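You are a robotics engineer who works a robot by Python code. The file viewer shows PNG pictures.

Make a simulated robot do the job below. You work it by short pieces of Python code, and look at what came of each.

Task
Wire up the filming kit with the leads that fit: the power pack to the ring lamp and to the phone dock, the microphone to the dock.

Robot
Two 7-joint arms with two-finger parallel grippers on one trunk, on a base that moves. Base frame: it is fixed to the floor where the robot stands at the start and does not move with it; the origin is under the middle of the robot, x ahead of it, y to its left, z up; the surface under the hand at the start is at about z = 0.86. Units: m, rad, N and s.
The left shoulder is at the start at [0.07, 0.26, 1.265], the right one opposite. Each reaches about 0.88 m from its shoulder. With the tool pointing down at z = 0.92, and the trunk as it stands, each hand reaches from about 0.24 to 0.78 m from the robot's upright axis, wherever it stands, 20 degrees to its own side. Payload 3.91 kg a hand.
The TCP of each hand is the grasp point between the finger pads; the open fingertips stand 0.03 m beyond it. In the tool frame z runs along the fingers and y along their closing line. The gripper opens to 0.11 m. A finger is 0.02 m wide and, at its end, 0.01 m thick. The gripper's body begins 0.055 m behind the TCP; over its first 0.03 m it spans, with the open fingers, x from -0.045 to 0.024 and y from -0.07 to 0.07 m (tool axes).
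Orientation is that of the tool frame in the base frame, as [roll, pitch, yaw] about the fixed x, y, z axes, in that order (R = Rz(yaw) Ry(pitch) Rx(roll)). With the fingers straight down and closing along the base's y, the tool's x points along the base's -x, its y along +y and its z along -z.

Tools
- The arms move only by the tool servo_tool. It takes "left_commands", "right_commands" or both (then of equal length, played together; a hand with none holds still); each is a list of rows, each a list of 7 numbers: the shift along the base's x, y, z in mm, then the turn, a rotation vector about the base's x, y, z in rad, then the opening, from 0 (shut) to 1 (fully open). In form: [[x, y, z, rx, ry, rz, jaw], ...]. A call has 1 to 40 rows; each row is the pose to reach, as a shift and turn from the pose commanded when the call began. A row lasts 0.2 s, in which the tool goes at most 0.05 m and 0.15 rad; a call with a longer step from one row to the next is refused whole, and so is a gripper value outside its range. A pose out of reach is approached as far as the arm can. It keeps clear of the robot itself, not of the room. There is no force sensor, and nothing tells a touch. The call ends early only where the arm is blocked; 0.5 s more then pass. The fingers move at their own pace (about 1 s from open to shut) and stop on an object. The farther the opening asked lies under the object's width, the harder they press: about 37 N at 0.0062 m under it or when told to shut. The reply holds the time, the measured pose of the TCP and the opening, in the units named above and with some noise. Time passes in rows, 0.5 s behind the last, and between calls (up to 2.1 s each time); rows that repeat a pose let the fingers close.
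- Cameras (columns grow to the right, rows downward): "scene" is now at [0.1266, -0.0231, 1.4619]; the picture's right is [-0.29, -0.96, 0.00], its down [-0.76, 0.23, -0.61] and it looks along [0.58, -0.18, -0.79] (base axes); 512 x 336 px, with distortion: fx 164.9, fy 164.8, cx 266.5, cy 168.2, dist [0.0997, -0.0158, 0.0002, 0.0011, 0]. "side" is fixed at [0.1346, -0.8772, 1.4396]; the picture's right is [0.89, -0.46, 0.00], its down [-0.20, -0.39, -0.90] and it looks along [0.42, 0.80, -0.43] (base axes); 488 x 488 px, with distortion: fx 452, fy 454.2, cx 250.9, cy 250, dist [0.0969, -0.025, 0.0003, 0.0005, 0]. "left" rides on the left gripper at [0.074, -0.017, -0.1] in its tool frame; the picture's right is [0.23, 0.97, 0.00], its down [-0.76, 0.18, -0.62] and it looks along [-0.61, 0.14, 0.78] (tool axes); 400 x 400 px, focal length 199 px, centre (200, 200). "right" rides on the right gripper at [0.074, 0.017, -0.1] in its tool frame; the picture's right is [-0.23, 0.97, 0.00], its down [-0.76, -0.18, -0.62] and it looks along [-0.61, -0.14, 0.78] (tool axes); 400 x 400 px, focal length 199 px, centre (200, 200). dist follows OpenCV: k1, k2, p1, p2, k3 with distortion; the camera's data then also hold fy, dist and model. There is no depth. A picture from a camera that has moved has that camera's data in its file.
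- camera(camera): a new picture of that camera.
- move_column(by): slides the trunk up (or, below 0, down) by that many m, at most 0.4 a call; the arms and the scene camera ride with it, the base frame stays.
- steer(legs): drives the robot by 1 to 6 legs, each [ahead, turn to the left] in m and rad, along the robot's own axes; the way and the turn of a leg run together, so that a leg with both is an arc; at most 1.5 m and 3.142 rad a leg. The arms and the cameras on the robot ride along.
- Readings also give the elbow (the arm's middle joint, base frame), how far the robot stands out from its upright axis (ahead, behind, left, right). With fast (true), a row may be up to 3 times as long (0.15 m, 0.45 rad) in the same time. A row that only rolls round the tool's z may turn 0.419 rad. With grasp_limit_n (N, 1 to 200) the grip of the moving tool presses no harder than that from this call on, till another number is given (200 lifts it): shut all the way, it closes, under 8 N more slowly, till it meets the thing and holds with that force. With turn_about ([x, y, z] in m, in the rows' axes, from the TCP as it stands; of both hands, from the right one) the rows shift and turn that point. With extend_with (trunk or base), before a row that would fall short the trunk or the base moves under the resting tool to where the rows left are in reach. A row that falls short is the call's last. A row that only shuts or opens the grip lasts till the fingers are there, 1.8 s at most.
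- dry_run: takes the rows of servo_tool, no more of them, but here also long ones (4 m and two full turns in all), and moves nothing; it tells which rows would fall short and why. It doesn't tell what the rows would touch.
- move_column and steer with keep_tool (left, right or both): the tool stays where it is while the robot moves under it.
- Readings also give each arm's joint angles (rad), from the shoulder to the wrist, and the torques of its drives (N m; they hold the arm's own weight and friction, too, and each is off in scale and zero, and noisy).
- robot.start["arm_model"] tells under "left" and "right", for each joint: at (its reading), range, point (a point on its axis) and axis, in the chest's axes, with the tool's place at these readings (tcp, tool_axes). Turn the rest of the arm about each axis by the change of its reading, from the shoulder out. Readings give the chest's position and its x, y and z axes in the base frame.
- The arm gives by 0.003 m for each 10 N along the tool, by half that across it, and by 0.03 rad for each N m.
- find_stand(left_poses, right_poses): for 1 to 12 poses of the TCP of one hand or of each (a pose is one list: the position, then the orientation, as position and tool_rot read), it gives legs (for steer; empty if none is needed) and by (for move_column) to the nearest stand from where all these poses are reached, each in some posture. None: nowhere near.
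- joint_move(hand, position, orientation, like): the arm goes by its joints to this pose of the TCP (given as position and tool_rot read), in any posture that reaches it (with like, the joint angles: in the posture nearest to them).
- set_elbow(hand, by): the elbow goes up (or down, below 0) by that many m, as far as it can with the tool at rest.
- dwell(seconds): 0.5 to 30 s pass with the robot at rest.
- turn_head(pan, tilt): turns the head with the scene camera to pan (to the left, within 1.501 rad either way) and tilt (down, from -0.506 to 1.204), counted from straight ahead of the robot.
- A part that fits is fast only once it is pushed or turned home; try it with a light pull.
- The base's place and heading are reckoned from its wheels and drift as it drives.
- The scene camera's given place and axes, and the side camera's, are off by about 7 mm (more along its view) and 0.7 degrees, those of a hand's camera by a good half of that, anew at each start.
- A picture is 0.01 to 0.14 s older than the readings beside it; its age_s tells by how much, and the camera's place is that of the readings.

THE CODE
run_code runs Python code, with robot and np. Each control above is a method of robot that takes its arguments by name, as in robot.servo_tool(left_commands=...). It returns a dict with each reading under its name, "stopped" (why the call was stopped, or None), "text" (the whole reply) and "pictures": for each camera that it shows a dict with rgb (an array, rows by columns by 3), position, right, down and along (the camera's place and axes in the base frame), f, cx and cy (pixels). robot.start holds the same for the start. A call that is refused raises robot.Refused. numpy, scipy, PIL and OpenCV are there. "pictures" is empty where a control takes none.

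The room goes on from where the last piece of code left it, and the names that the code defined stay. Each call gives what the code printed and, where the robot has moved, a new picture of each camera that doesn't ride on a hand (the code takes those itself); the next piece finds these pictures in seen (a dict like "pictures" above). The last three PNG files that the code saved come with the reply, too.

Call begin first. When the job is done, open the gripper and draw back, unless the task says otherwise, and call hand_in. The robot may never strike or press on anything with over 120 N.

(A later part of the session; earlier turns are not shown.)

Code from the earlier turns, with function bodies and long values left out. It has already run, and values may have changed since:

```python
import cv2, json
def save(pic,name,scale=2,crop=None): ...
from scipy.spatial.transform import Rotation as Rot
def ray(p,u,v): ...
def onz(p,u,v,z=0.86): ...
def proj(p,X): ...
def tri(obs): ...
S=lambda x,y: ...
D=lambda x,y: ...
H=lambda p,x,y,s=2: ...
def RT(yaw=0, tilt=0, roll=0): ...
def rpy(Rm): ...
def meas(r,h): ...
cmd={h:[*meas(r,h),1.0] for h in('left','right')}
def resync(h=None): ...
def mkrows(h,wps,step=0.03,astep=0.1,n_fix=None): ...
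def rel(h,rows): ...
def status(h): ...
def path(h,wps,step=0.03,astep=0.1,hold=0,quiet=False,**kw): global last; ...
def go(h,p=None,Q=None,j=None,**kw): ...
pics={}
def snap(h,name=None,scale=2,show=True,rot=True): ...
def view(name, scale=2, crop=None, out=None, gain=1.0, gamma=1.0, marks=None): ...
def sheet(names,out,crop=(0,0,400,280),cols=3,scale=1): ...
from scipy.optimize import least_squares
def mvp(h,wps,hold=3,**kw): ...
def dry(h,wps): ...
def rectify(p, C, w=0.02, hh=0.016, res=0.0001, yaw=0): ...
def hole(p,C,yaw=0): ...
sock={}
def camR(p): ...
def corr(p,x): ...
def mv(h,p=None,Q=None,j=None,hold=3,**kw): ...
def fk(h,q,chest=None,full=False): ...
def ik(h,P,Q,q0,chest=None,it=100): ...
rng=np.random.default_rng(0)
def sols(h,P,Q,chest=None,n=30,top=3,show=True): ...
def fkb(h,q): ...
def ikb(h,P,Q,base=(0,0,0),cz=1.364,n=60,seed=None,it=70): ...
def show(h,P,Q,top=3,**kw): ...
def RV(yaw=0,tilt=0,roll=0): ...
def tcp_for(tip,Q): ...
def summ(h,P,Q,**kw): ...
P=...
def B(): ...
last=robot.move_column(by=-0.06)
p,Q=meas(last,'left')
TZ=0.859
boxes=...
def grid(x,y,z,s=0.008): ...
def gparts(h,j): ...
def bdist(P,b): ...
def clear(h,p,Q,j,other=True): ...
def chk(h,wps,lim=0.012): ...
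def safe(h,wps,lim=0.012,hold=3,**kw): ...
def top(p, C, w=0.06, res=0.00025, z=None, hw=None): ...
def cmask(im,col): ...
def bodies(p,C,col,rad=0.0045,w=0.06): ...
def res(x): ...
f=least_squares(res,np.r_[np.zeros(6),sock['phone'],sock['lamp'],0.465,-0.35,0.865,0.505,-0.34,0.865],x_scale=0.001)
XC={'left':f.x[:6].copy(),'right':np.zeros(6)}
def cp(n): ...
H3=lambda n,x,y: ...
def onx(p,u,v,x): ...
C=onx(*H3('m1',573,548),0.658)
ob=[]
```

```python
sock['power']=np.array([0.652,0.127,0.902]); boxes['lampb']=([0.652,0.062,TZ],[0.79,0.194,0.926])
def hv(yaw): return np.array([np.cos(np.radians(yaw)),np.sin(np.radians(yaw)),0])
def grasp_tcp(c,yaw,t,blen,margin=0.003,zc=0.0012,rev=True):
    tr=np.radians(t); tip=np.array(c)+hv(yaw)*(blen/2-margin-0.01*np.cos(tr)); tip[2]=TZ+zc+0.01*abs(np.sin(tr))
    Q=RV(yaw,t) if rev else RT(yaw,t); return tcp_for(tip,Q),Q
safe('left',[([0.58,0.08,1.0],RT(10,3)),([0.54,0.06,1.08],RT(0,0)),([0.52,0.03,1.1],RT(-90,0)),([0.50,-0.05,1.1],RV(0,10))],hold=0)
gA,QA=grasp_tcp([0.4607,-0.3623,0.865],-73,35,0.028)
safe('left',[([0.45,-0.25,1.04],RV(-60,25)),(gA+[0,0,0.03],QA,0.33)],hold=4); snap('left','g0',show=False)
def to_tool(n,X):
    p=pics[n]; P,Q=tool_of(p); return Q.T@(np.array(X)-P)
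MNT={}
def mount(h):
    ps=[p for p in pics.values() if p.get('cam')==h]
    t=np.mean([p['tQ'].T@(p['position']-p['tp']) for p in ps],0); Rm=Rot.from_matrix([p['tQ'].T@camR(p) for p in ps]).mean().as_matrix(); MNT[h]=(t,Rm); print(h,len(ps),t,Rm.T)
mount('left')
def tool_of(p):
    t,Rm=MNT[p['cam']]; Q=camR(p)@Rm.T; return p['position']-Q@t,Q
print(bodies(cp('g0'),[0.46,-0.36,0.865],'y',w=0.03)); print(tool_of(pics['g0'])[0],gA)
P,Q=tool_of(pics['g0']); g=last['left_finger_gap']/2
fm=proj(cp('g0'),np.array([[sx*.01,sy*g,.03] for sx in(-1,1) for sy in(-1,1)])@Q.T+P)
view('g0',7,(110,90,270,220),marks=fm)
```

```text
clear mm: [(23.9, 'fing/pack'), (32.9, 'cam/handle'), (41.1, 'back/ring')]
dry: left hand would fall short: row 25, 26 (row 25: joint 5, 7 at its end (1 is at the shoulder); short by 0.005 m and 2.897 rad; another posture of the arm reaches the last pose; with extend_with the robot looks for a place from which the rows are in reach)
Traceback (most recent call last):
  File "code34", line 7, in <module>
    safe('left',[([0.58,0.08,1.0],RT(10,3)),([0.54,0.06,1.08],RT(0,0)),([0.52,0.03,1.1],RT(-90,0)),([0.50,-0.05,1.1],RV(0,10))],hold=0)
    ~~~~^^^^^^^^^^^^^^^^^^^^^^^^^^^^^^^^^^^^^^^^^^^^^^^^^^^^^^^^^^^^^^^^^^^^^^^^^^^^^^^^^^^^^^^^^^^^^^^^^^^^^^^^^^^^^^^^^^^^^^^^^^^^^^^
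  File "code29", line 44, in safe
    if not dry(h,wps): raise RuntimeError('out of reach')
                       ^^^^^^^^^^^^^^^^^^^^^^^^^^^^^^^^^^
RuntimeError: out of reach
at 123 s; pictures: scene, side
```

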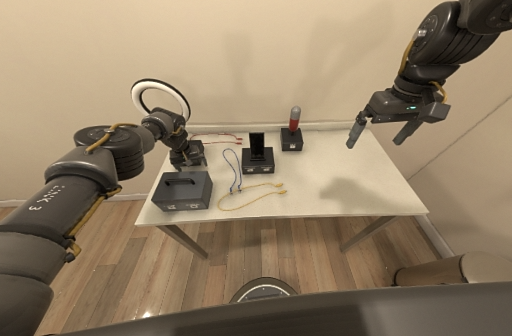

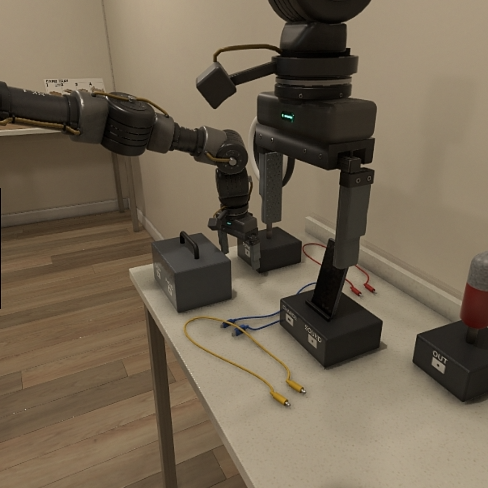

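```python
def rel(h,rows):
    p0,Q0,_=cmd[h]; out=[]; prev=np.zeros(3)
    for p,Q,j in rows:
        rv=Rot.from_matrix(Q@Q0.T).as_rotvec(); n=np.linalg.norm(rv)
        if n>1e-6:
            alt=rv*(1-2*np.pi/n)
            if np.linalg.norm(alt-prev)<np.linalg.norm(rv-prev): rv=alt
        prev=rv; out.append([*((p-p0)*1000).tolist(),*rv.tolist(),float(j)])
    return out
safe('left',[([0.58,0.08,1.0],RT(10,3)),([0.54,0.06,1.08],RT(0,0)),([0.52,0.03,1.1],RT(-90,0))],hold=0)
gA,QA=grasp_tcp([0.4607,-0.3623,0.865],-73,35,0.028)
safe('left',[([0.50,-0.05,1.1],RV(0,10))],hold=0)
safe('left',[([0.45,-0.25,1.04],RV(-60,25)),(gA+[0,0,0.03],QA,0.33)],hold=4); snap('left','g0',show=False)
MNT={}
def mount(h):
    ps=[p for p in pics.values() if p.get('cam')==h]
    t=np.mean([p['tQ'].T@(p['position']-p['tp']) for p in ps],0); Rm=Rot.from_matrix([p['tQ'].T@camR(p) for p in ps]).mean().as_matrix(); MNT[h]=(t,Rm); print(h,len(ps),t,Rm.T)
mount('left')
def tool_of(p):
    t,Rm=MNT[p['cam']]; Q=camR(p)@Rm.T; return p['position']-Q@t,Q
print(bodies(cp('g0'),[0.46,-0.36,0.865],'y',w=0.03)); print(tool_of(pics['g0'])[0],gA)
def fmarks(n):
    h=pics[n]['cam']; P,Q=tool_of(pics[n]); g=last[h+'_finger_gap']/2
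    return proj(cp(n),np.array([[sx*.01,sy*g,.03] for sx in(-1,1) for sy in(-1,1)])@Q.T+P)
view('g0',7,(110,90,270,220),marks=fmarks('g0'))
```

```text
clear mm: [(23.9, 'fing/pack'), (32.9, 'cam/handle'), (41.1, 'back/ring')]
dry: every row is in reach
left p=[0.5212 0.028  1.1022] err_mm=[ 1.2 -2.   2.2] rot_err=[ 0.003 -0.003  0.   ] gap=0.1099 q=[1.876, 0.412, -2.208, 1.415, -1.103, 0.349, 0.967] elbow=[0.3247, 0.1486, 1.4541]
clear mm: [(66.9, 'fing/handle'), (96.9, 'cam/ring'), (97.5, 'fing/ring')]
dry: every row is in reach
left p=[ 0.5007 -0.0494  1.1018] err_mm=[0.7 0.6 1.8] rot_err=[ 0.004 -0.005 -0.   ] gap=0.1099 q=[1.925, 0.337, -2.211, 1.691, -0.972, 0.098, -0.271] elbow=[0.3292, 0.1205, 1.4735]
clear mm: [(31.2, 'fing/table'), (69.5, 'fing/handle'), (74.9, 'body/dock')]
dry: every row is in reach
left p=[ 0.4549 -0.35    0.9227] err_mm=[-1.6 -1.5  2.2] rot_err=[ 0.    -0.001 -0.001] gap=0.0366 q=[1.384, -0.04, -2.171, 1.312, -0.34, -0.087, -1.52] elbow=[0.3529, -0.0203, 1.2777]
left 26 [ 0.0743 -0.017  -0.1   ] [[ 0.2272  0.9738  0.0003]
 [-0.7615  0.1779 -0.6233]
 [-0.6071  0.1414  0.782 ]]
[{'c': array([ 0.4622, -0.3622,  0.865 ]), 'ang': np.float64(106.8996985137814), 'size': array([11.4873, 28.4026]), 'uv': array([190.666 , 175.6272])}]
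[ 0.4561 -0.3506  0.9231] [ 0.4565 -0.3485  0.8905]
at 136 s; pictures: scene, side, g0.png
```

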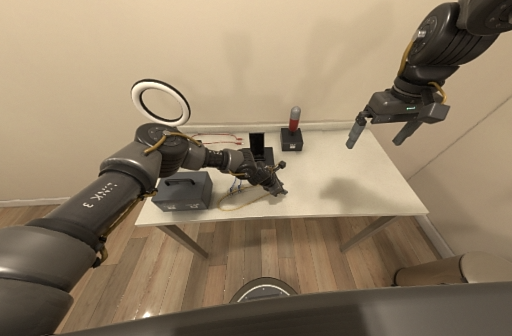

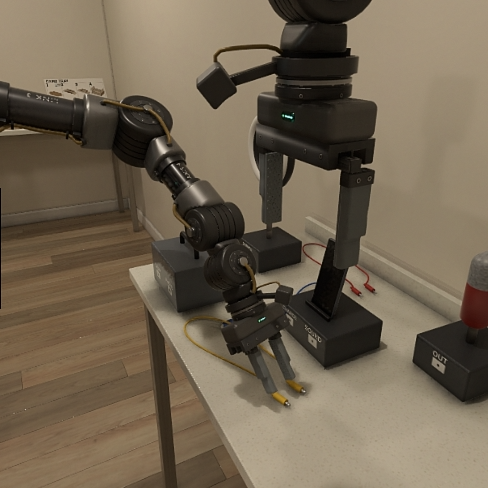

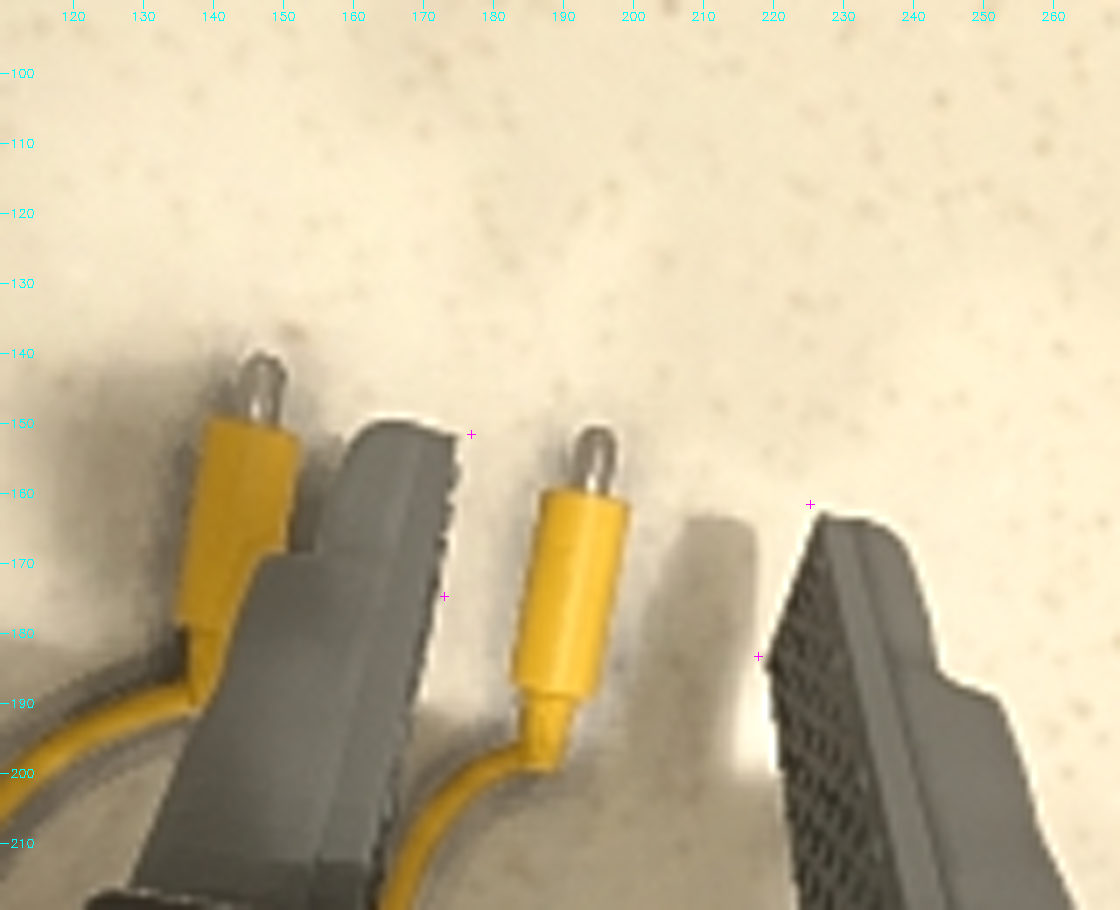

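```python
def now(h):
    return tool_of(snap(h))
def nudge(h,d,rv=None,step=0.01,hold=3,j=None,**kw):
    Q=None if rv is None else Rot.from_rotvec(rv).as_matrix()@cmd[h][1]
    return go(h,cmd[h][0]+np.array(d),Q,j,step=step,hold=hold,quiet=True,**kw)
def goto(h,P,step=0.01,**kw):
    p,_=now(h); nudge(h,np.array(P)-p,step=step,**kw); p,_=now(h); print('at',p,'err mm',((p-P)*1000).round(1),'tq',last[h+'_joint torques'])
gA,QA=grasp_tcp([0.4620,-0.3622,0.865],-73,35,0.028)
goto('left',gA+[0,0,0.005]); snap('left','g1',show=False); print(bodies(cp('g1'),[0.46,-0.36,0.865],'y',w=0.03))
goto('left',gA,step=0.002); snap('left','g2',show=False); print(bodies(cp('g2'),[0.46,-0.36,0.865],'y',w=0.03))
view('g2',7,(110,90,270,220))
```

```text
at [ 0.457  -0.3457  0.8926] err mm [-0.8  2.8 -2.9] tq [22.26, -2.24, 6.85, 0.82, 1.09, -0.17, -0.03]
[{'c': array([ 0.4602, -0.3604,  0.865 ]), 'ang': np.float64(106.57863556522332), 'size': array([11.5953, 27.7888]), 'uv': array([199.1843, 171.6803])}]
at [ 0.4589 -0.3489  0.8914] err mm [ 1.1 -0.5  0.9] tq [22.35, -1.75, 6.85, 0.66, 1.16, -0.07, -0.02]
[{'c': array([ 0.4615, -0.361 ,  0.865 ]), 'ang': np.float64(106.93204414847199), 'size': array([11.6325, 27.535 ]), 'uv': array([198.45  , 175.1718])}]
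at 139 s; pictures: scene, side, g2.png
```

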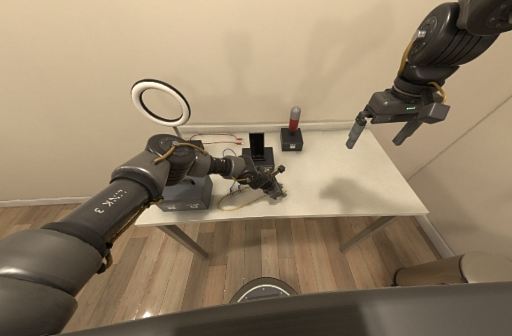

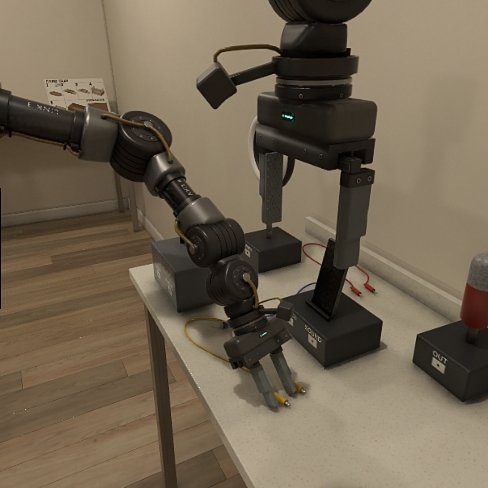

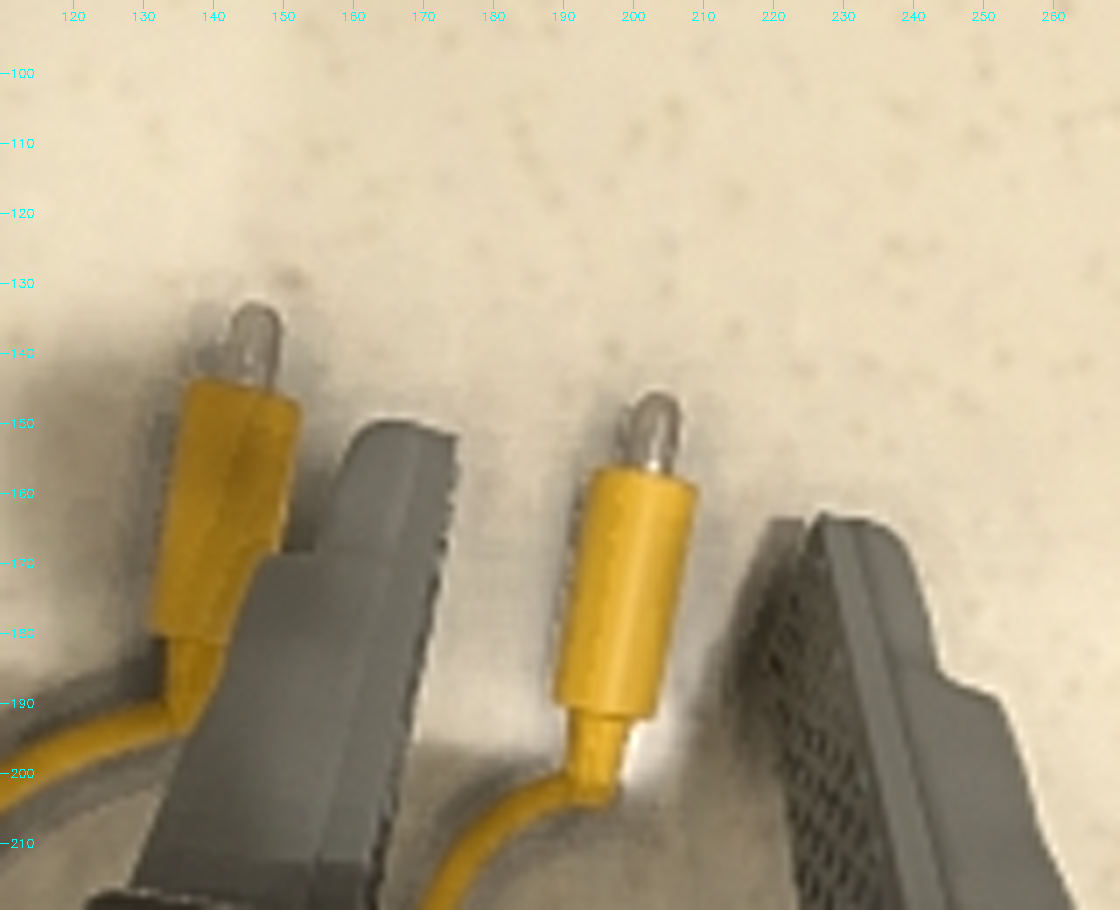

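```python
nudge('left',-0.0025*hv(-73)+0.0007*hv(-163)+[0,0,-0.0005]); snap('left','g3',show=False)
go('left',None,None,0.0,hold=4); snap('left','g4',show=False)
nudge('left',[0,0,0.02],step=0.005); snap('left','g5',show=False); print(last['left_finger_gap'])
sheet(['g3','g4','g5'],'sh',crop=(160,125,240,225),scale=5)
```

```text
left p=[ 0.4572 -0.3467  0.8921] err_mm=[-0.3  0.2  1.8] rot_err=[ 0.    -0.001 -0.001] gap=0.0108 q=[1.316, -0.058, -2.196, 1.22, -0.304, -0.059, -1.567] elbow=[0.3462, -0.0273, 1.2538]
0.0106
at 143 s; pictures: scene, side, sh.png
```

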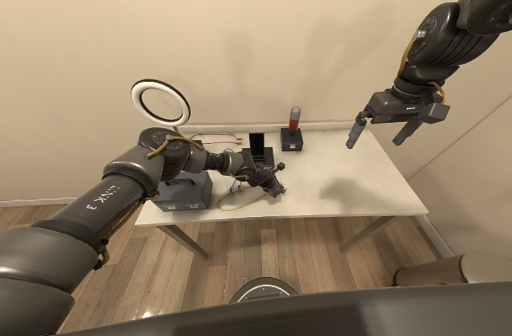

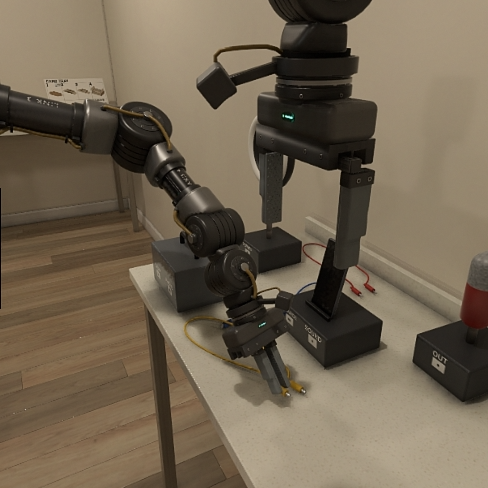

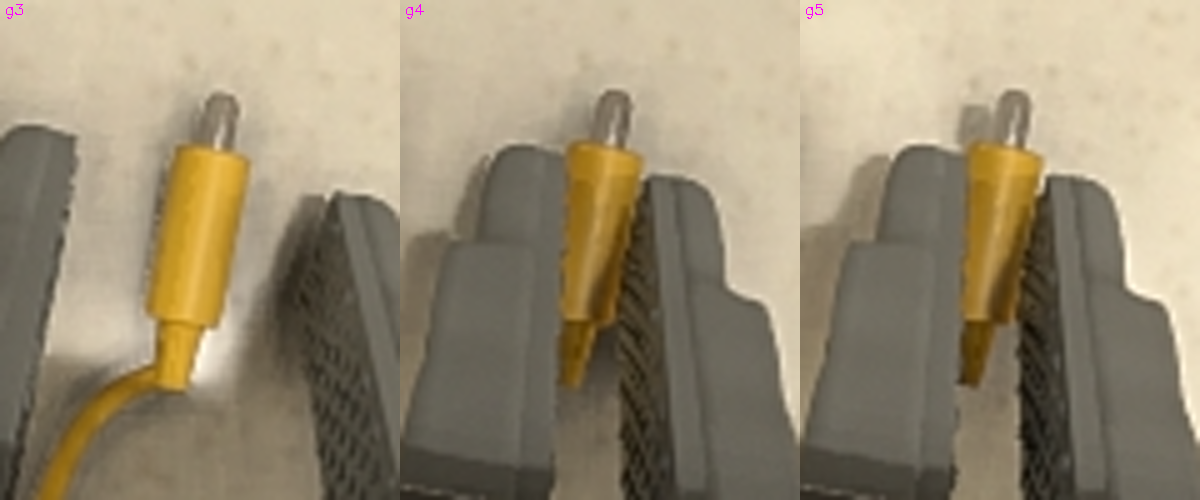

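```python
def in_tool(n,X):
    P,Q=tool_of(pics[n]); return Q.T@(np.array(X)-P)
tipT=in_tool('g4',onz(cp('g4'),202.4,142.6,0.865)); print('tip in tool',tipT, 'rear',in_tool('g4',onz(cp('g4'),196.2,189.0,0.865)))
Q=RV(0,35)
pre=np.array([0.395-0.035,0.124,0.902])-Q@tipT
w=[([0.45,-0.33,0.97],RV(-73,35)),([0.38,-0.2,1.0],RV(-40,35)),([0.32,-0.06,0.98],RV(-10,35)),(pre+[-0.01,0,0.02],Q),(pre,Q)]
safe('left',w,step=0.025); snap('left','i0',show=False); view('i0',3,(0,0,400,270))
```

```text
tip in tool [ 0.0153 -0.0004  0.0433] rear [-0.0142  0.0013  0.0226]
clear mm: [(35.9, 'fing/table'), (45.0, 'fing/pack'), (77.5, 'body/dock')]
dry: every row is in reach
left p=[0.3227 0.1247 0.9299] err_mm=[0.1 1.1 1.2] rot_err=[-0.003 -0.001 -0.004] gap=0.0106 q=[0.935, 1.208, -1.817, 2.178, -0.154, -0.925, -1.386] elbow=[0.0994, 0.3551, 1.2586]
at 148 s; pictures: scene, side, i0.png
```

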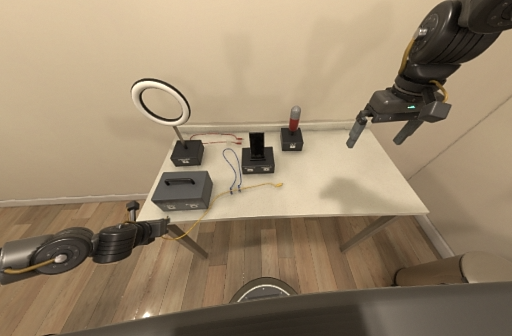

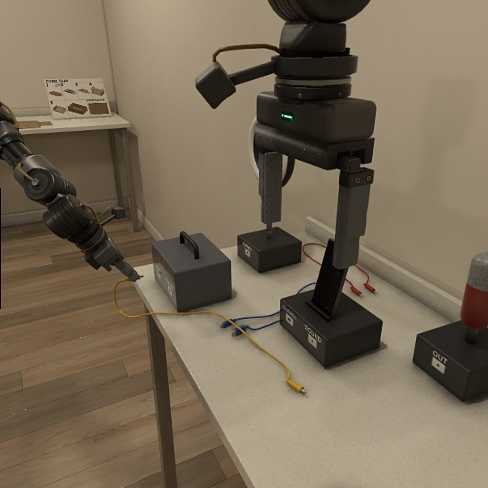

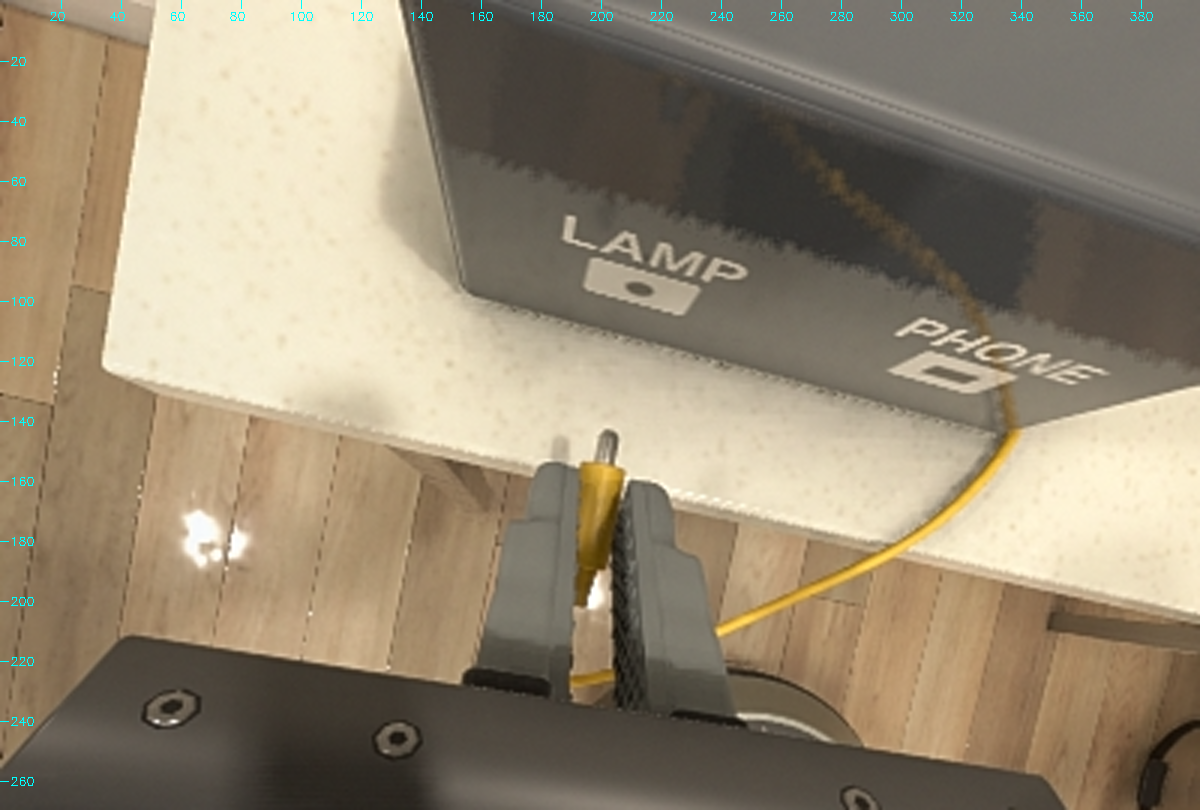

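```python
from scipy.spatial import cKDTree
mount('right')
def plate_fit(p,C,yaw=0,kind='r',hs=(0.0064,0.0064),maskfn=None,free=(0,1,2),ps=(0.028,0.018),blur=0.55):
    # fits the centre of a socket plate (3D) by rendering it
    C=np.array(C,float); ey=np.array([-np.sin(yaw),np.cos(yaw),0]); nx=np.array([np.cos(yaw),np.sin(yaw),0])
    cs=proj(p,[C+a*ey*0.018+[0,0,b] for a in(-1,1) for b in(-.0125,.0105)])
    u0,v0=np.floor(cs.min(0)).astype(int)-3;u1,v1=np.ceil(cs.max(0)).astype(int)+4
    u0=max(u0,0);v0=max(v0,0);u1=min(u1,400);v1=min(v1,400)
    g=p['rgb'][v0:v1,u0:u1].astype(float).mean(2); ss=4
    U,V=np.meshgrid((np.arange((u1-u0)*ss)+.5)/ss-.5+u0,(np.arange((v1-v0)*ss)+.5)/ss-.5+v0)
    D=((U-p['cx'])/p['f'])[...,None]*p['right']+((V-p['cy'])/p['f'])[...,None]*p['down']+p['along']
    m=np.zeros(g.shape,np.uint8); cv2.fillConvexPoly(m,cv2.convexHull(np.round(cs-[u0,v0]).astype(np.int32)),1); m=m>0
    if maskfn is not None: m&=maskfn(*np.meshgrid(np.arange(u0,u1),np.arange(v0,v1)))
    def model(c):
        t=((c-p['position'])@nx)/(D@nx); X=p['position']+D*t[...,None]-c; a=X@ey; b=X[...,2]
        def soft(sd):
            gy,gx=np.gradient(sd); return np.clip(0.5-sd/(np.hypot(gx,gy)+1e-9),0,1)
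        rr=0.0015; qa=np.abs(a)-ps[0]/2+rr; qb=np.abs(b)-ps[1]/2+rr
        P=soft(np.hypot(np.maximum(qa,0),np.maximum(qb,0))+np.minimum(np.maximum(qa,qb),0)-rr)
        Hh=soft(np.hypot(a,b)-hs[0]/2 if kind=='r' else np.maximum(np.abs(a)-hs[0]/2,np.abs(b)-hs[1]/2))
        dn=lambda Z:cv2.GaussianBlur(Z,(0,0),blur*ss*0.8).reshape(g.shape[0],ss,g.shape[1],ss).mean((1,3))
        return dn(P),dn(Hh)
    def r(x):
        c=C.copy(); c[list(free)]+=x; P,Hh=model(c); A=np.c_[np.ones(m.sum()),P[m],Hh[m]]
        return A@np.linalg.lstsq(A,g[m],rcond=None)[0]-g[m]
    f=least_squares(r,np.zeros(len(free)),x_scale=0.001,diff_step=None,loss='soft_l1',f_scale=10,jac=lambda x:np.stack([(r(x+e*5e-5)-r(x-e*5e-5))/1e-4 for e in np.eye(len(free))],1))
    c=C.copy(); c[list(free)]+=f.x; return c,np.sqrt(np.mean(f.fun**2))
for n in ['p1','p3','c2','c5']:
    C=hole(cp(n),[0.395,0.127,0.902])['X']; print(n,C,plate_fit(cp(n),C))
for n in ['m1','m2','m3']:
    C=hole(cp(n),sock['power'])['X']; print(n,C,plate_fit(cp(n),C))
C=onx(*H3('i0',641,289),0.395); print(C,plate_fit(cp('i0'),C),plate_fit(cp('i0'),C,free=(1,2)))
P,Q=tool_of(pics['i0']); print('tip',P+Q@tipT)
print('bottom edge',onz(*H3('i0',468,296),TZ),onz(*H3('i0',990,435),TZ),'table',onz(*H3('i0',105,370),TZ),onz(*H3('i0',1195,612),TZ))
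```

```text
right 1 [ 0.0733  0.0171 -0.1017] [[-0.2286  0.9735  0.0008]
 [-0.7614 -0.1783 -0.6233]
 [-0.6066 -0.1431  0.782 ]]
p1 [0.395  0.128  0.9023] (array([0.3939, 0.1274, 0.903 ]), np.float64(7.92255347061741))
p3 [0.395  0.1279 0.9025] (array([0.3952, 0.1278, 0.9024]), np.float64(6.365502980242036))
c2 [0.395  0.127  0.9031] (array([0.3959, 0.1269, 0.9024]), np.float64(15.616527967833026))
c5 [0.395  0.1262 0.9028] (array([0.395 , 0.1261, 0.903 ]), np.float64(7.964356404844399))
m1 [0.652  0.1269 0.9009] (array([0.6501, 0.1265, 0.904 ]), np.float64(10.772920348562325))
m2 [0.652  0.1273 0.9016] (array([0.6503, 0.1269, 0.9037]), np.float64(9.525110514839142))
m3 [0.652  0.1269 0.902 ] (array([0.649 , 0.1247, 0.9054]), np.float64(9.264923557090613))
[0.395  0.1236 0.9031] (array([0.3953, 0.124 , 0.9027]), np.float64(9.584940594980534)) (array([0.395 , 0.1241, 0.9033]), np.float64(9.60845059726403))
tip [0.3592 0.1256 0.9025]
bottom edge [0.4006 0.1718 0.859 ] [ 0.396  -0.0158  0.859 ] table [0.3553 0.2703 0.859 ] [ 0.3482 -0.1179  0.859 ]
at 148 s; pictures: none, as the robot has not moved
```

```python
def seg_mask(p,pts,r):
    uv=proj(p,pts)
    def fn(U,V):
        a,b=uv; t=np.clip(((U-a[0])*(b[0]-a[0])+(V-a[1])*(b[1]-a[1]))/np.sum((b-a)**2),0,1)
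        return np.hypot(U-a[0]-t*(b[0]-a[0]),V-a[1]-t*(b[1]-a[1]))>r
    return fn
def force(h,t0):
    p,_,pts,axs=fk(h,last[h+'_joint angles'],full=True); J=np.cross(axs,p-pts)
    w=np.array([1,1,1,1,2,2,2.]); return np.linalg.lstsq(J*w[:,None],(np.array(last[h+'_joint torques'])-t0)*w,rcond=None)[0]
ST={}
def look(name,free=(0,1,2),verbose=True):
    h=ST['h']; snap(h,name,show=False); p=cp(name); P,Q=tool_of(pics[name]); tip=P+Q@ST['tip']; ax=Q@ST['ax']
    m1=seg_mask(p,[tip-ax*ST['r'],tip-ax*0.03],ST['r']/0.00072+1.8); m2=seg_mask(p,[tip-ax*(ST['len']+0.016),tip-ax*0.05],26)
    C,e=plate_fit(p,ST['C'],yaw=ST.get('yaw',0),kind=ST['kind'],hs=ST['hs'],maskfn=lambda U,V:m1(U,V)&m2(U,V),free=free,blur=0.55 if h=='left' else 1.1)
    ST['d']=C-tip
    if verbose: print(name,'hole',C,'rms %.1f'%e,'tip',tip,'hole-tip mm',((C-tip)*1000).round(2),'cmd',cmd[h][0],'F',force(h,ST['t0']).round(1))
    return C,tip
ST.update(h='left',tip=tipT,ax=RV(0,35).T@[1,0,0],r=0.00275,len=0.009,C=np.array([0.3953,0.124,0.9027]),kind='r',hs=(0.0064,0.0064),t0=np.array(last['left_joint torques']))
nudge('left',[0.015,-0.001,0],rv=[0,0,-0.012],step=0.005); ST['t0']=np.array(last['left_joint torques']); look('i1')
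nudge('left',[0.010,ST['d'][1],0],step=0.005); look('i2')
nudge('left',[0.005,0,0],step=0.003); look('i3'); look('i3',free=(1,2))
sheet(['i1','i2','i3'],'sh',crop=(165,90,245,180),scale=5)
```

```text
i1 hole [0.3946 0.1227 0.9036] rms 11.7 tip [0.3745 0.1217 0.9022] hole-tip mm [20.03  1.04  1.37] cmd [0.3376 0.1226 0.9287] F [0. 0. 0.]
i2 hole [0.3958 0.1231 0.9017] rms 16.9 tip [0.3853 0.1233 0.9018] hole-tip mm [10.55 -0.12 -0.17] cmd [0.3476 0.1236 0.9287] F [ 2.1 -1.  -3.2]
i3 hole [0.3943 0.1243 0.9042] rms 16.4 tip [0.389  0.1249 0.9029] hole-tip mm [ 5.33 -0.57  1.26] cmd [0.3526 0.1236 0.9287] F [ 2.9 -0.9 -3.7]
i3 hole [0.3953 0.1239 0.9006] rms 19.5 tip [0.389  0.1249 0.9029] hole-tip mm [ 6.32 -0.95 -2.3 ] cmd [0.3526 0.1236 0.9287] F [ 2.9 -0.9 -3.7]
at 152 s; pictures: scene, side, sh.png
```

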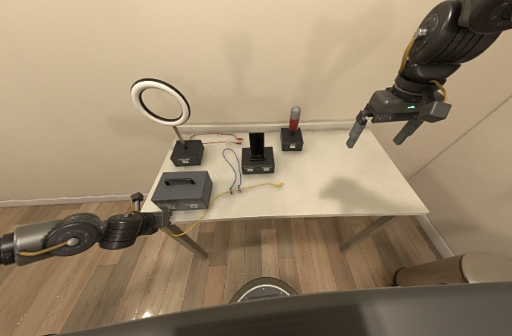

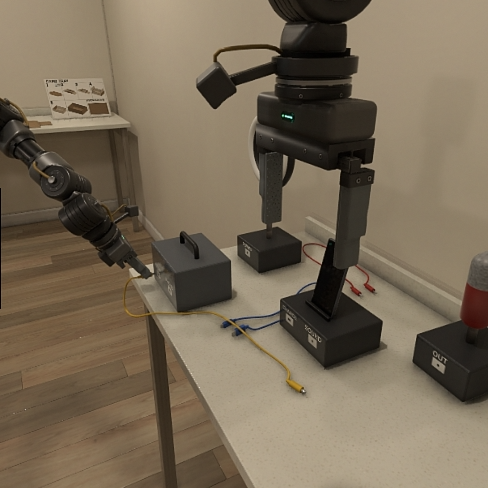

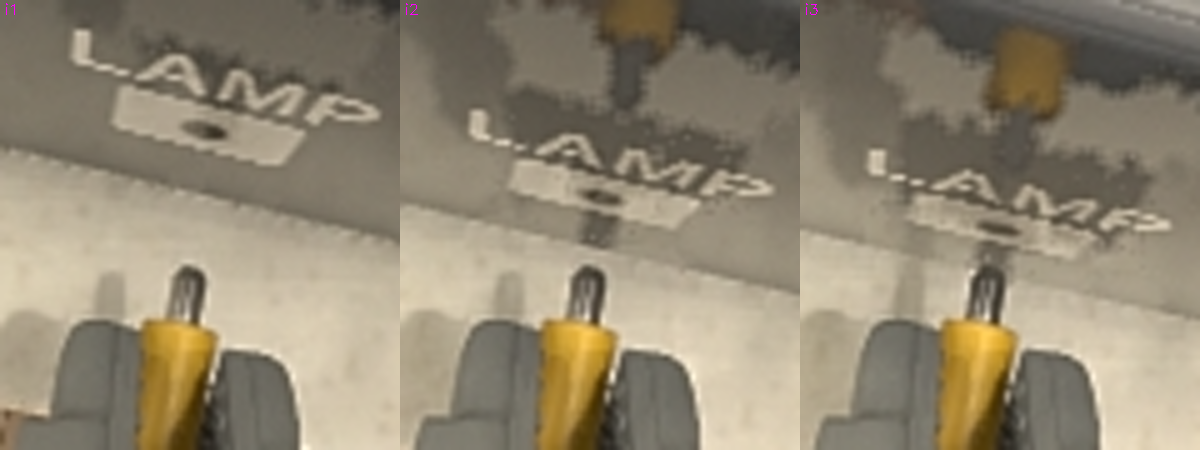

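```python
nudge('left',[0.004,-0.0004,0.0003],step=0.002); look('i4',free=(0,1))
nudge('left',[0.0015,0,0],step=0.002); look('i5',free=(0,1))
nudge('left',[0.0015,0,0],step=0.002); look('i6',free=(0,1))
sheet(['i4','i5','i6'],'sh',crop=(175,110,230,170),scale=7)
```

```text
i4 hole [0.3955 0.124  0.9027] rms 17.9 tip [0.3941 0.1225 0.9024] hole-tip mm [1.41 1.44 0.31] cmd [0.3566 0.1232 0.929 ] F [ 2.2 -0.5 -1.3]
i5 hole [0.3946 0.1235 0.9027] rms 15.6 tip [0.3945 0.1224 0.9029] hole-tip mm [ 0.08  1.08 -0.22] cmd [0.3581 0.1232 0.929 ] F [ 2.9 -0.9 -2.5]
i6 hole [0.395  0.1232 0.9027] rms 15.1 tip [0.3959 0.1221 0.9032] hole-tip mm [-0.86  1.11 -0.51] cmd [0.3596 0.1232 0.929 ] F [ 2.2 -1.  -1.8]
at 155 s; pictures: scene, side, sh.png
```

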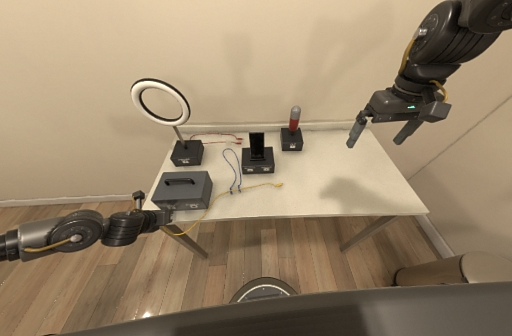

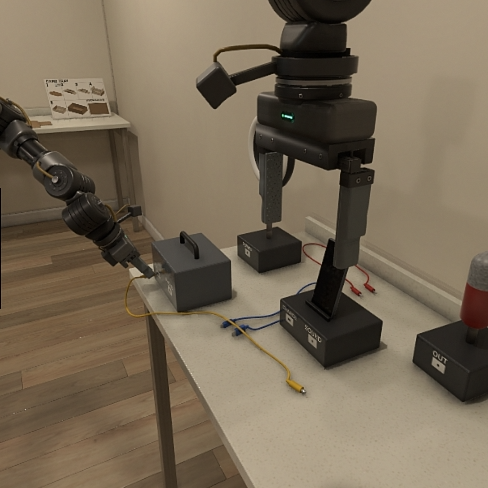

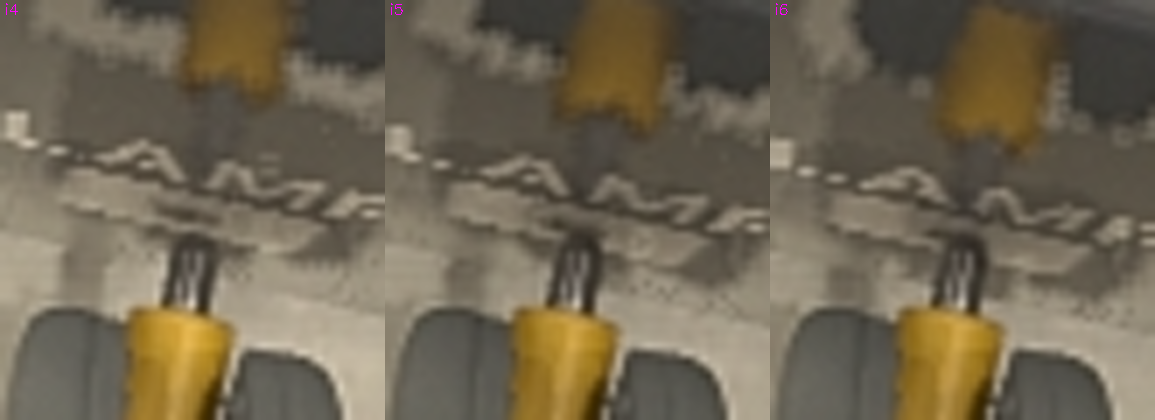

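```python
nudge('left',[0.0,0.0009,0.0],step=0.002); look('i7',free=(0,1))
nudge('left',[0.0015,0,0],step=0.002); look('i8',free=(0,1))
nudge('left',[0.0015,0,0],step=0.002); look('i9',free=(0,1))
sheet(['i7','i8','i9'],'sh',crop=(175,110,230,170),scale=7)
```

```text
i7 hole [0.3946 0.1226 0.9027] rms 15.7 tip [0.3958 0.1228 0.9027] hole-tip mm [-1.13 -0.15 -0.02] cmd [0.3596 0.1241 0.929 ] F [ 2.4 -0.6 -2. ]
i8 hole [0.3947 0.1228 0.9027] rms 16.2 tip [0.396  0.123  0.9032] hole-tip mm [-1.38 -0.12 -0.47] cmd [0.3611 0.1241 0.929 ] F [ 4.4 -0.5 -2. ]
i9 hole [0.3936 0.1231 0.9027] rms 16.9 tip [0.3956 0.1232 0.9019] hole-tip mm [-1.96 -0.02  0.78] cmd [0.3626 0.1241 0.929 ] F [ 7.4  0.8 -1.4]
at 158 s; pictures: scene, side, sh.png
```

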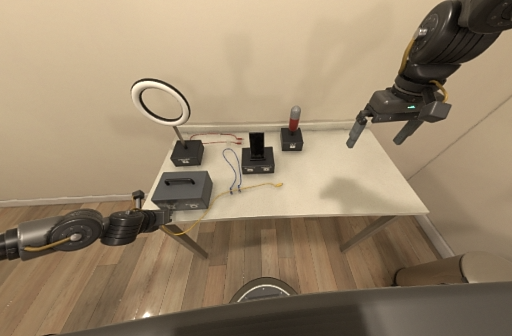

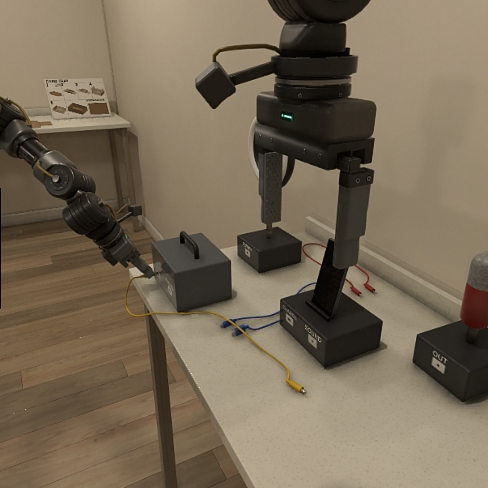

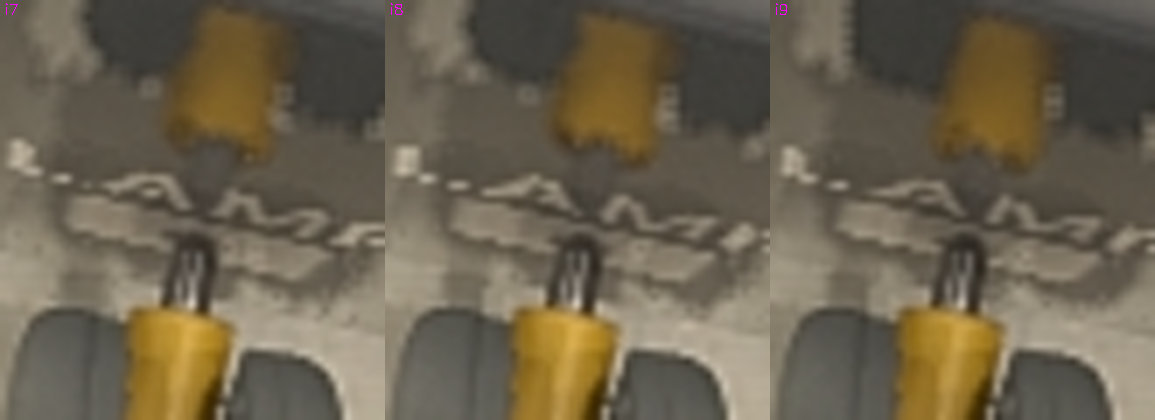

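```python
nudge('left',[-0.004,0,0],step=0.002); look('i10',free=(0,1))
MNT['right']=(np.array([0.0743,0.017,-0.1]),MNT['right'][1])
def arm_pts(h,q,base=None,cz=None):
    if base is None: pts=fk(h,q,full=True)[2]
    else:
        pts=fkb(h,np.array([q]))[2][0]@Rot.from_euler('z',base[2]).as_matrix().T+[base[0],base[1],cz]
    ch=[pts[1],pts[2],pts[3],pts[4],pts[5]]
    return np.vstack([np.linspace(a,b,8) for a,b in zip(ch[:-1],ch[1:])])
def arm_clear(h,q,**kw):
    A=arm_pts(h,q,**kw); o='left' if h=='right' else 'right'
    Ao=arm_pts(o,last[o+'_joint angles']); po,Qo,jo=cmd[o]; G=np.vstack(list(gparts(o,jo).values()))@Qo.T+po
    d1=min((bdist(A,b).min()-0.065,n) for n,b in boxes.items())
    d2=np.linalg.norm(A[:,None]-Ao,axis=2).min()-0.13; d3=cKDTree(G).query(A)[0].min()-0.065
    return min(d1,(d2,'arm'),(d3,'hand'))
def find_view(h,T,az=(-100,-70),el=(0,15),dist=(0.14,0.26),n=1500,lim=0.02,top=5,extra=None,maxik=60):
    t,Rm=MNT[h]; T=np.array(T); o='left' if h=='right' else 'right'; po,Qo,jo=cmd[o]
    Go=np.vstack(list(gparts(o,jo).values()))@Qo.T+po; Ao=arm_pts(o,last[o+'_joint angles'])
    tree=cKDTree(Go if extra is None else np.r_[Go,extra]); tr2=cKDTree(Ao); cands=[]
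    GP={j:np.vstack(list(gparts(h,j).values()))[::3] for j in(0.,1.)}
    for i in range(n):
        a,e,d=np.radians(rng.uniform(*az)),np.radians(rng.uniform(*el)),rng.uniform(*dist)
        los=-np.array([np.cos(a)*np.cos(e),np.sin(a)*np.cos(e),np.sin(e)]); c=T-los*d
        u,v=rng.uniform(90,310),rng.uniform(45,125); r=np.array([(u-200)/199,(v-200)/199,1]); nr=np.linalg.norm(r); r/=nr
        ax=np.cross(r,los); Rc=Rot.from_rotvec(los*rng.uniform(0,2*np.pi)).as_matrix()@Rot.from_rotvec(ax/np.linalg.norm(ax)*np.arccos(r@los)).as_matrix()
        Q=Rc@Rm.T; P=c-Q@t; W=GP[0.]@Q.T+P
        if W[:,2].min()<TZ+lim and bdist(W,boxes['table']).min()<lim: continue
        cl=min(bdist(W,b).min() for b in boxes.values())
        if cl<lim: continue
        S_=np.linspace(c,T-los*0.012,25)
        if min(bdist(S_,b).min() for b in boxes.values())<0.0005: continue
        cl=min(cl,tree.query(W)[0].min()-0.008,tr2.query(W)[0].min()-0.065)
        if cl<lim: continue
        cands.append((199/d*nr**1.5*np.cos(e)/1000,cl,P,Q,(np.degrees(a),np.degrees(e),d,u,v)))
    cands.sort(key=lambda c:-c[0]); out=[]; print(len(cands),'candidates')
    for s,cl,P,Q,par in cands[:maxik]:
        for m,q,el_ in ikb(h,P,Q,n=24,it=50,**B()):
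            ac=arm_clear(h,q)
            if m>0.25 and ac[0]>0.03:
                out.append((P,Q,q)); print(len(out)-1,'px/mm %.2f clear %.3f'%(s,cl),np.round(par,2),'P',P.round(3),'z',Q[:,2].round(2),'x',Q[:,0].round(2),'m %.2f'%m,q.round(1),'elbow',el_.round(2),round(ac[0],3),ac[1]); break
        if len(out)>=top: break
    return out
lead=np.vstack([np.linspace(a,b,12) for a,b in [([0.34,0.125,0.9],[0.30,0.12,0.87]),([0.30,0.12,0.87],[0.31,0.05,0.85]),([0.31,0.05,0.85],[0.39,-0.02,0.862]),([0.39,-0.02,0.862],[0.49,-0.11,0.875])]])
V=find_view('right',[0.394,0.123,0.9027],az=(-115,-97),extra=lead,n=3000)
```

```text
i10 hole [0.3947 0.1244 0.9027] rms 14.3 tip [0.3957 0.1248 0.9021] hole-tip mm [-0.95 -0.47  0.61] cmd [0.3586 0.1241 0.929 ] F [ 1.5 -0.4 -1.1]
90 candidates
0 px/mm 1.45 clear 0.021 [-104.93    6.23    0.21  102.01   53.6 ] P [0.286 0.033 0.906] z [ 0.13  0.88 -0.46] x [ 0.96 -0.22 -0.15] m 0.29 [ 0.7 -0.1 -1.6  1.3 -0.2 -0.3 -0.7] elbow [ 0.22 -0.43  1.07] 0.096 table
1 px/mm 1.45 clear 0.024 [-99.27   3.55   0.21  93.32  66.94] P [0.297 0.027 0.904] z [ 0.02  0.89 -0.45] x [ 0.95 -0.15 -0.26] m 0.29 [ 0.7 -0.1 -1.5  1.2 -0.3 -0.2 -0.7] elbow [ 0.23 -0.43  1.07] 0.078 table
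2 px/mm 1.32 clear 0.023 [-104.4    14.61    0.21  182.81   45.38] P [0.299 0.033 0.902] z [ 0.27  0.91 -0.31] x [ 0.87 -0.09  0.48] m 0.29 [ 0.6 -0.1 -1.7  1.2  0.1 -0.2 -1.4] elbow [ 0.21 -0.43  1.06] 0.08 table
3 px/mm 1.30 clear 0.023 [-102.85    2.19    0.22  111.89   72.55] P [0.294 0.026 0.903] z [ 0.14  0.91 -0.39] x [ 0.95 -0.24 -0.22] m 0.31 [ 0.7 -0.1 -1.7  1.3  0.  -0.2 -0.5] elbow [ 0.25 -0.44  1.08] 0.079 table
4 px/mm 1.29 clear 0.022 [-113.87    2.3     0.24   94.18   55.51] P [0.264 0.019 0.877] z [ 0.36  0.83 -0.43] x [ 0.93 -0.35  0.09] m 0.30 [ 0.4 -0.1 -1.5  1.3  0.1 -0.4 -1.3] elbow [ 0.14 -0.44  1.02] 0.118 table
at 159 s; pictures: scene, side
```

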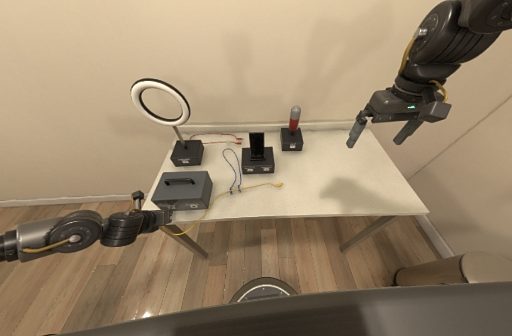

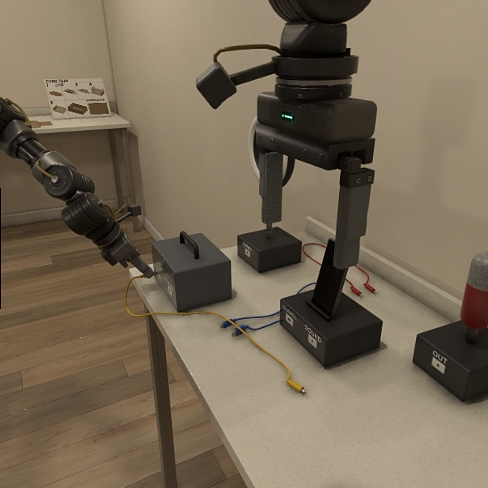

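```python
nudge('left',[-0.006,0,0],step=0.002)
go('right',None,None,0.0,quiet=True)
Pv,Qv,qv=V[0]
Pm=np.array([0.40,-0.40,1.12]); Qm=Rot.from_euler('z',-25,degrees=True).as_matrix()@Qv
o=show('right',Pm,Qm,seed=[1.3,0.5,-1.7,1.7,-0.3,-0.3,-0.7],**B())
```

```text
right [ 0.4  -0.4   1.12] 
    0.22 [ 0.76  1.01 -1.02  2.29 -0.52 -0.38 -0.1 ] [ 0.18 -0.81  1.21]
    0.22 [ 1.2   1.07 -1.64  2.3  -0.18 -0.38 -0.09] [ 0.2  -0.82  1.28]
at 162 s; pictures: scene, side
```

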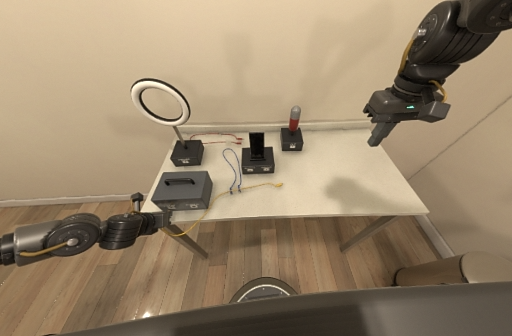

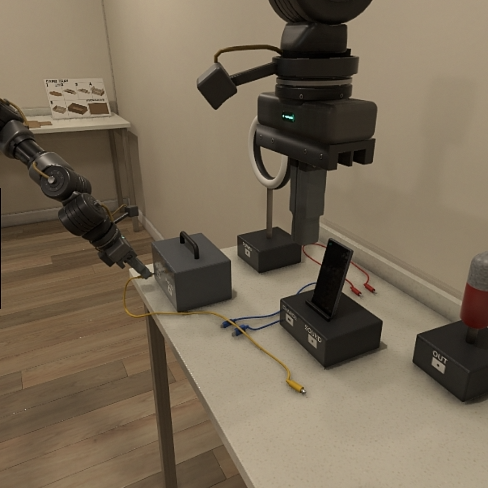

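```python
def preview(h,q1):
    q0=np.array(last[h+'_joint angles']); out=[]
    for t in np.linspace(0,1,9):
        q=q0+(np.array(q1)-q0)*t; P,Q=fk(h,q); c=clear(h,P,Q,cmd[h][2])[0]; a=arm_clear(h,q); print('  ',P.round(2),round(c[0],3),c[1:],round(a[0],3),a[1]); out.append(min(c[0],a[0]))
    return min(out)
def jmove(h,P,Q,q):
    global last
    last=robot.joint_move(hand=h,position=[float(x) for x in P],orientation=rpy(Q),like=[float(x) for x in q])
    print(last['stopped']); resync(h); print(status(h))
if preview('right',o[1][1])>0.05:
    jmove('right',Pm,Qm,o[1][1])
```

```text
[ 0.36 -0.55  1.29] 0.402 ('fing', 'table') 0.39 arm
   [ 0.37 -0.62  1.29] 0.398 ('fing', 'table') 0.39 arm
   [ 0.36 -0.68  1.27] 0.376 ('fing', 'table') 0.39 arm
   [ 0.36 -0.7   1.23] 0.339 ('fing', 'table') 0.39 arm
   [ 0.37 -0.68  1.19] 0.296 ('fing', 'table') 0.39 arm
   [ 0.38 -0.63  1.15] 0.262 ('fing', 'table') 0.356 table
   [ 0.4  -0.55  1.13] 0.228 ('cam', 'table') 0.314 table
   [ 0.41 -0.47  1.12] 0.225 ('cam', 'table') 0.292 table
   [ 0.4  -0.4   1.12] 0.214 ('fing', 'phone') 0.285 table
None
right p=[ 0.3997 -0.3998  1.1201] err_mm=[0. 0. 0.] rot_err=[0. 0. 0.] gap=0.0 q=[1.141, 1.072, -1.569, 2.295, -0.222, -0.379, -0.098] elbow=[0.1993, -0.8233, 1.2774]
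at 166 s; pictures: scene, side
```

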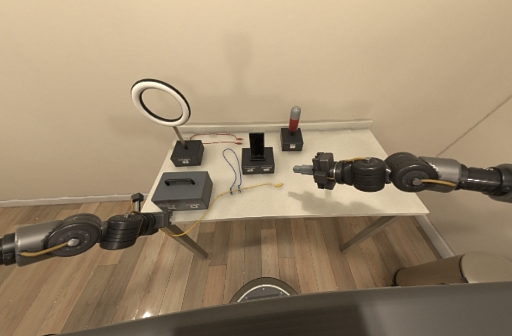

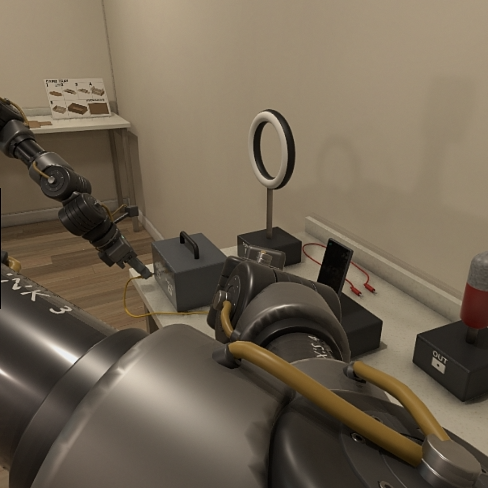

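```python
safe('right',[([0.31,-0.15,1.0],Qv),(Pv+[0,-0.015,0.012],Qv)],lim=0.02); print(arm_clear('right',last['right_joint angles']))
look('i11',free=(0,1))
snap('right','v0',show=False); view('v0',2.5,(0,0,400,280))
uv=proj(cp('v0'),[0.394,0.123,0.9027])[0]; view('v0',12,(uv[0]-40,uv[1]-35,uv[0]+40,uv[1]+35),out='v0z')
```

```text
clear mm: [(25.0, 'fing/otherhand'), (46.4, 'body/otherhand'), (46.8, 'cam/table')]
dry: every row is in reach
right p=[0.2843 0.0186 0.9162] err_mm=[-1.5  0.6 -1.9] rot_err=[ 0.002  0.002 -0.   ] gap=0.0 q=[0.773, -0.073, -1.731, 1.363, -0.07, -0.316, -0.525] elbow=[0.2585, -0.4439, 1.0907]
(np.float64(0.1046813979182449), 'table')
i11 hole [0.3945 0.1241 0.9027] rms 18.5 tip [0.3886 0.1244 0.9026] hole-tip mm [ 5.85 -0.35  0.14] cmd [0.3526 0.1241 0.929 ] F [ 2.2 -0.5 -2.2]
at 170 s; pictures: scene, side, v0.png, v0z.png
```

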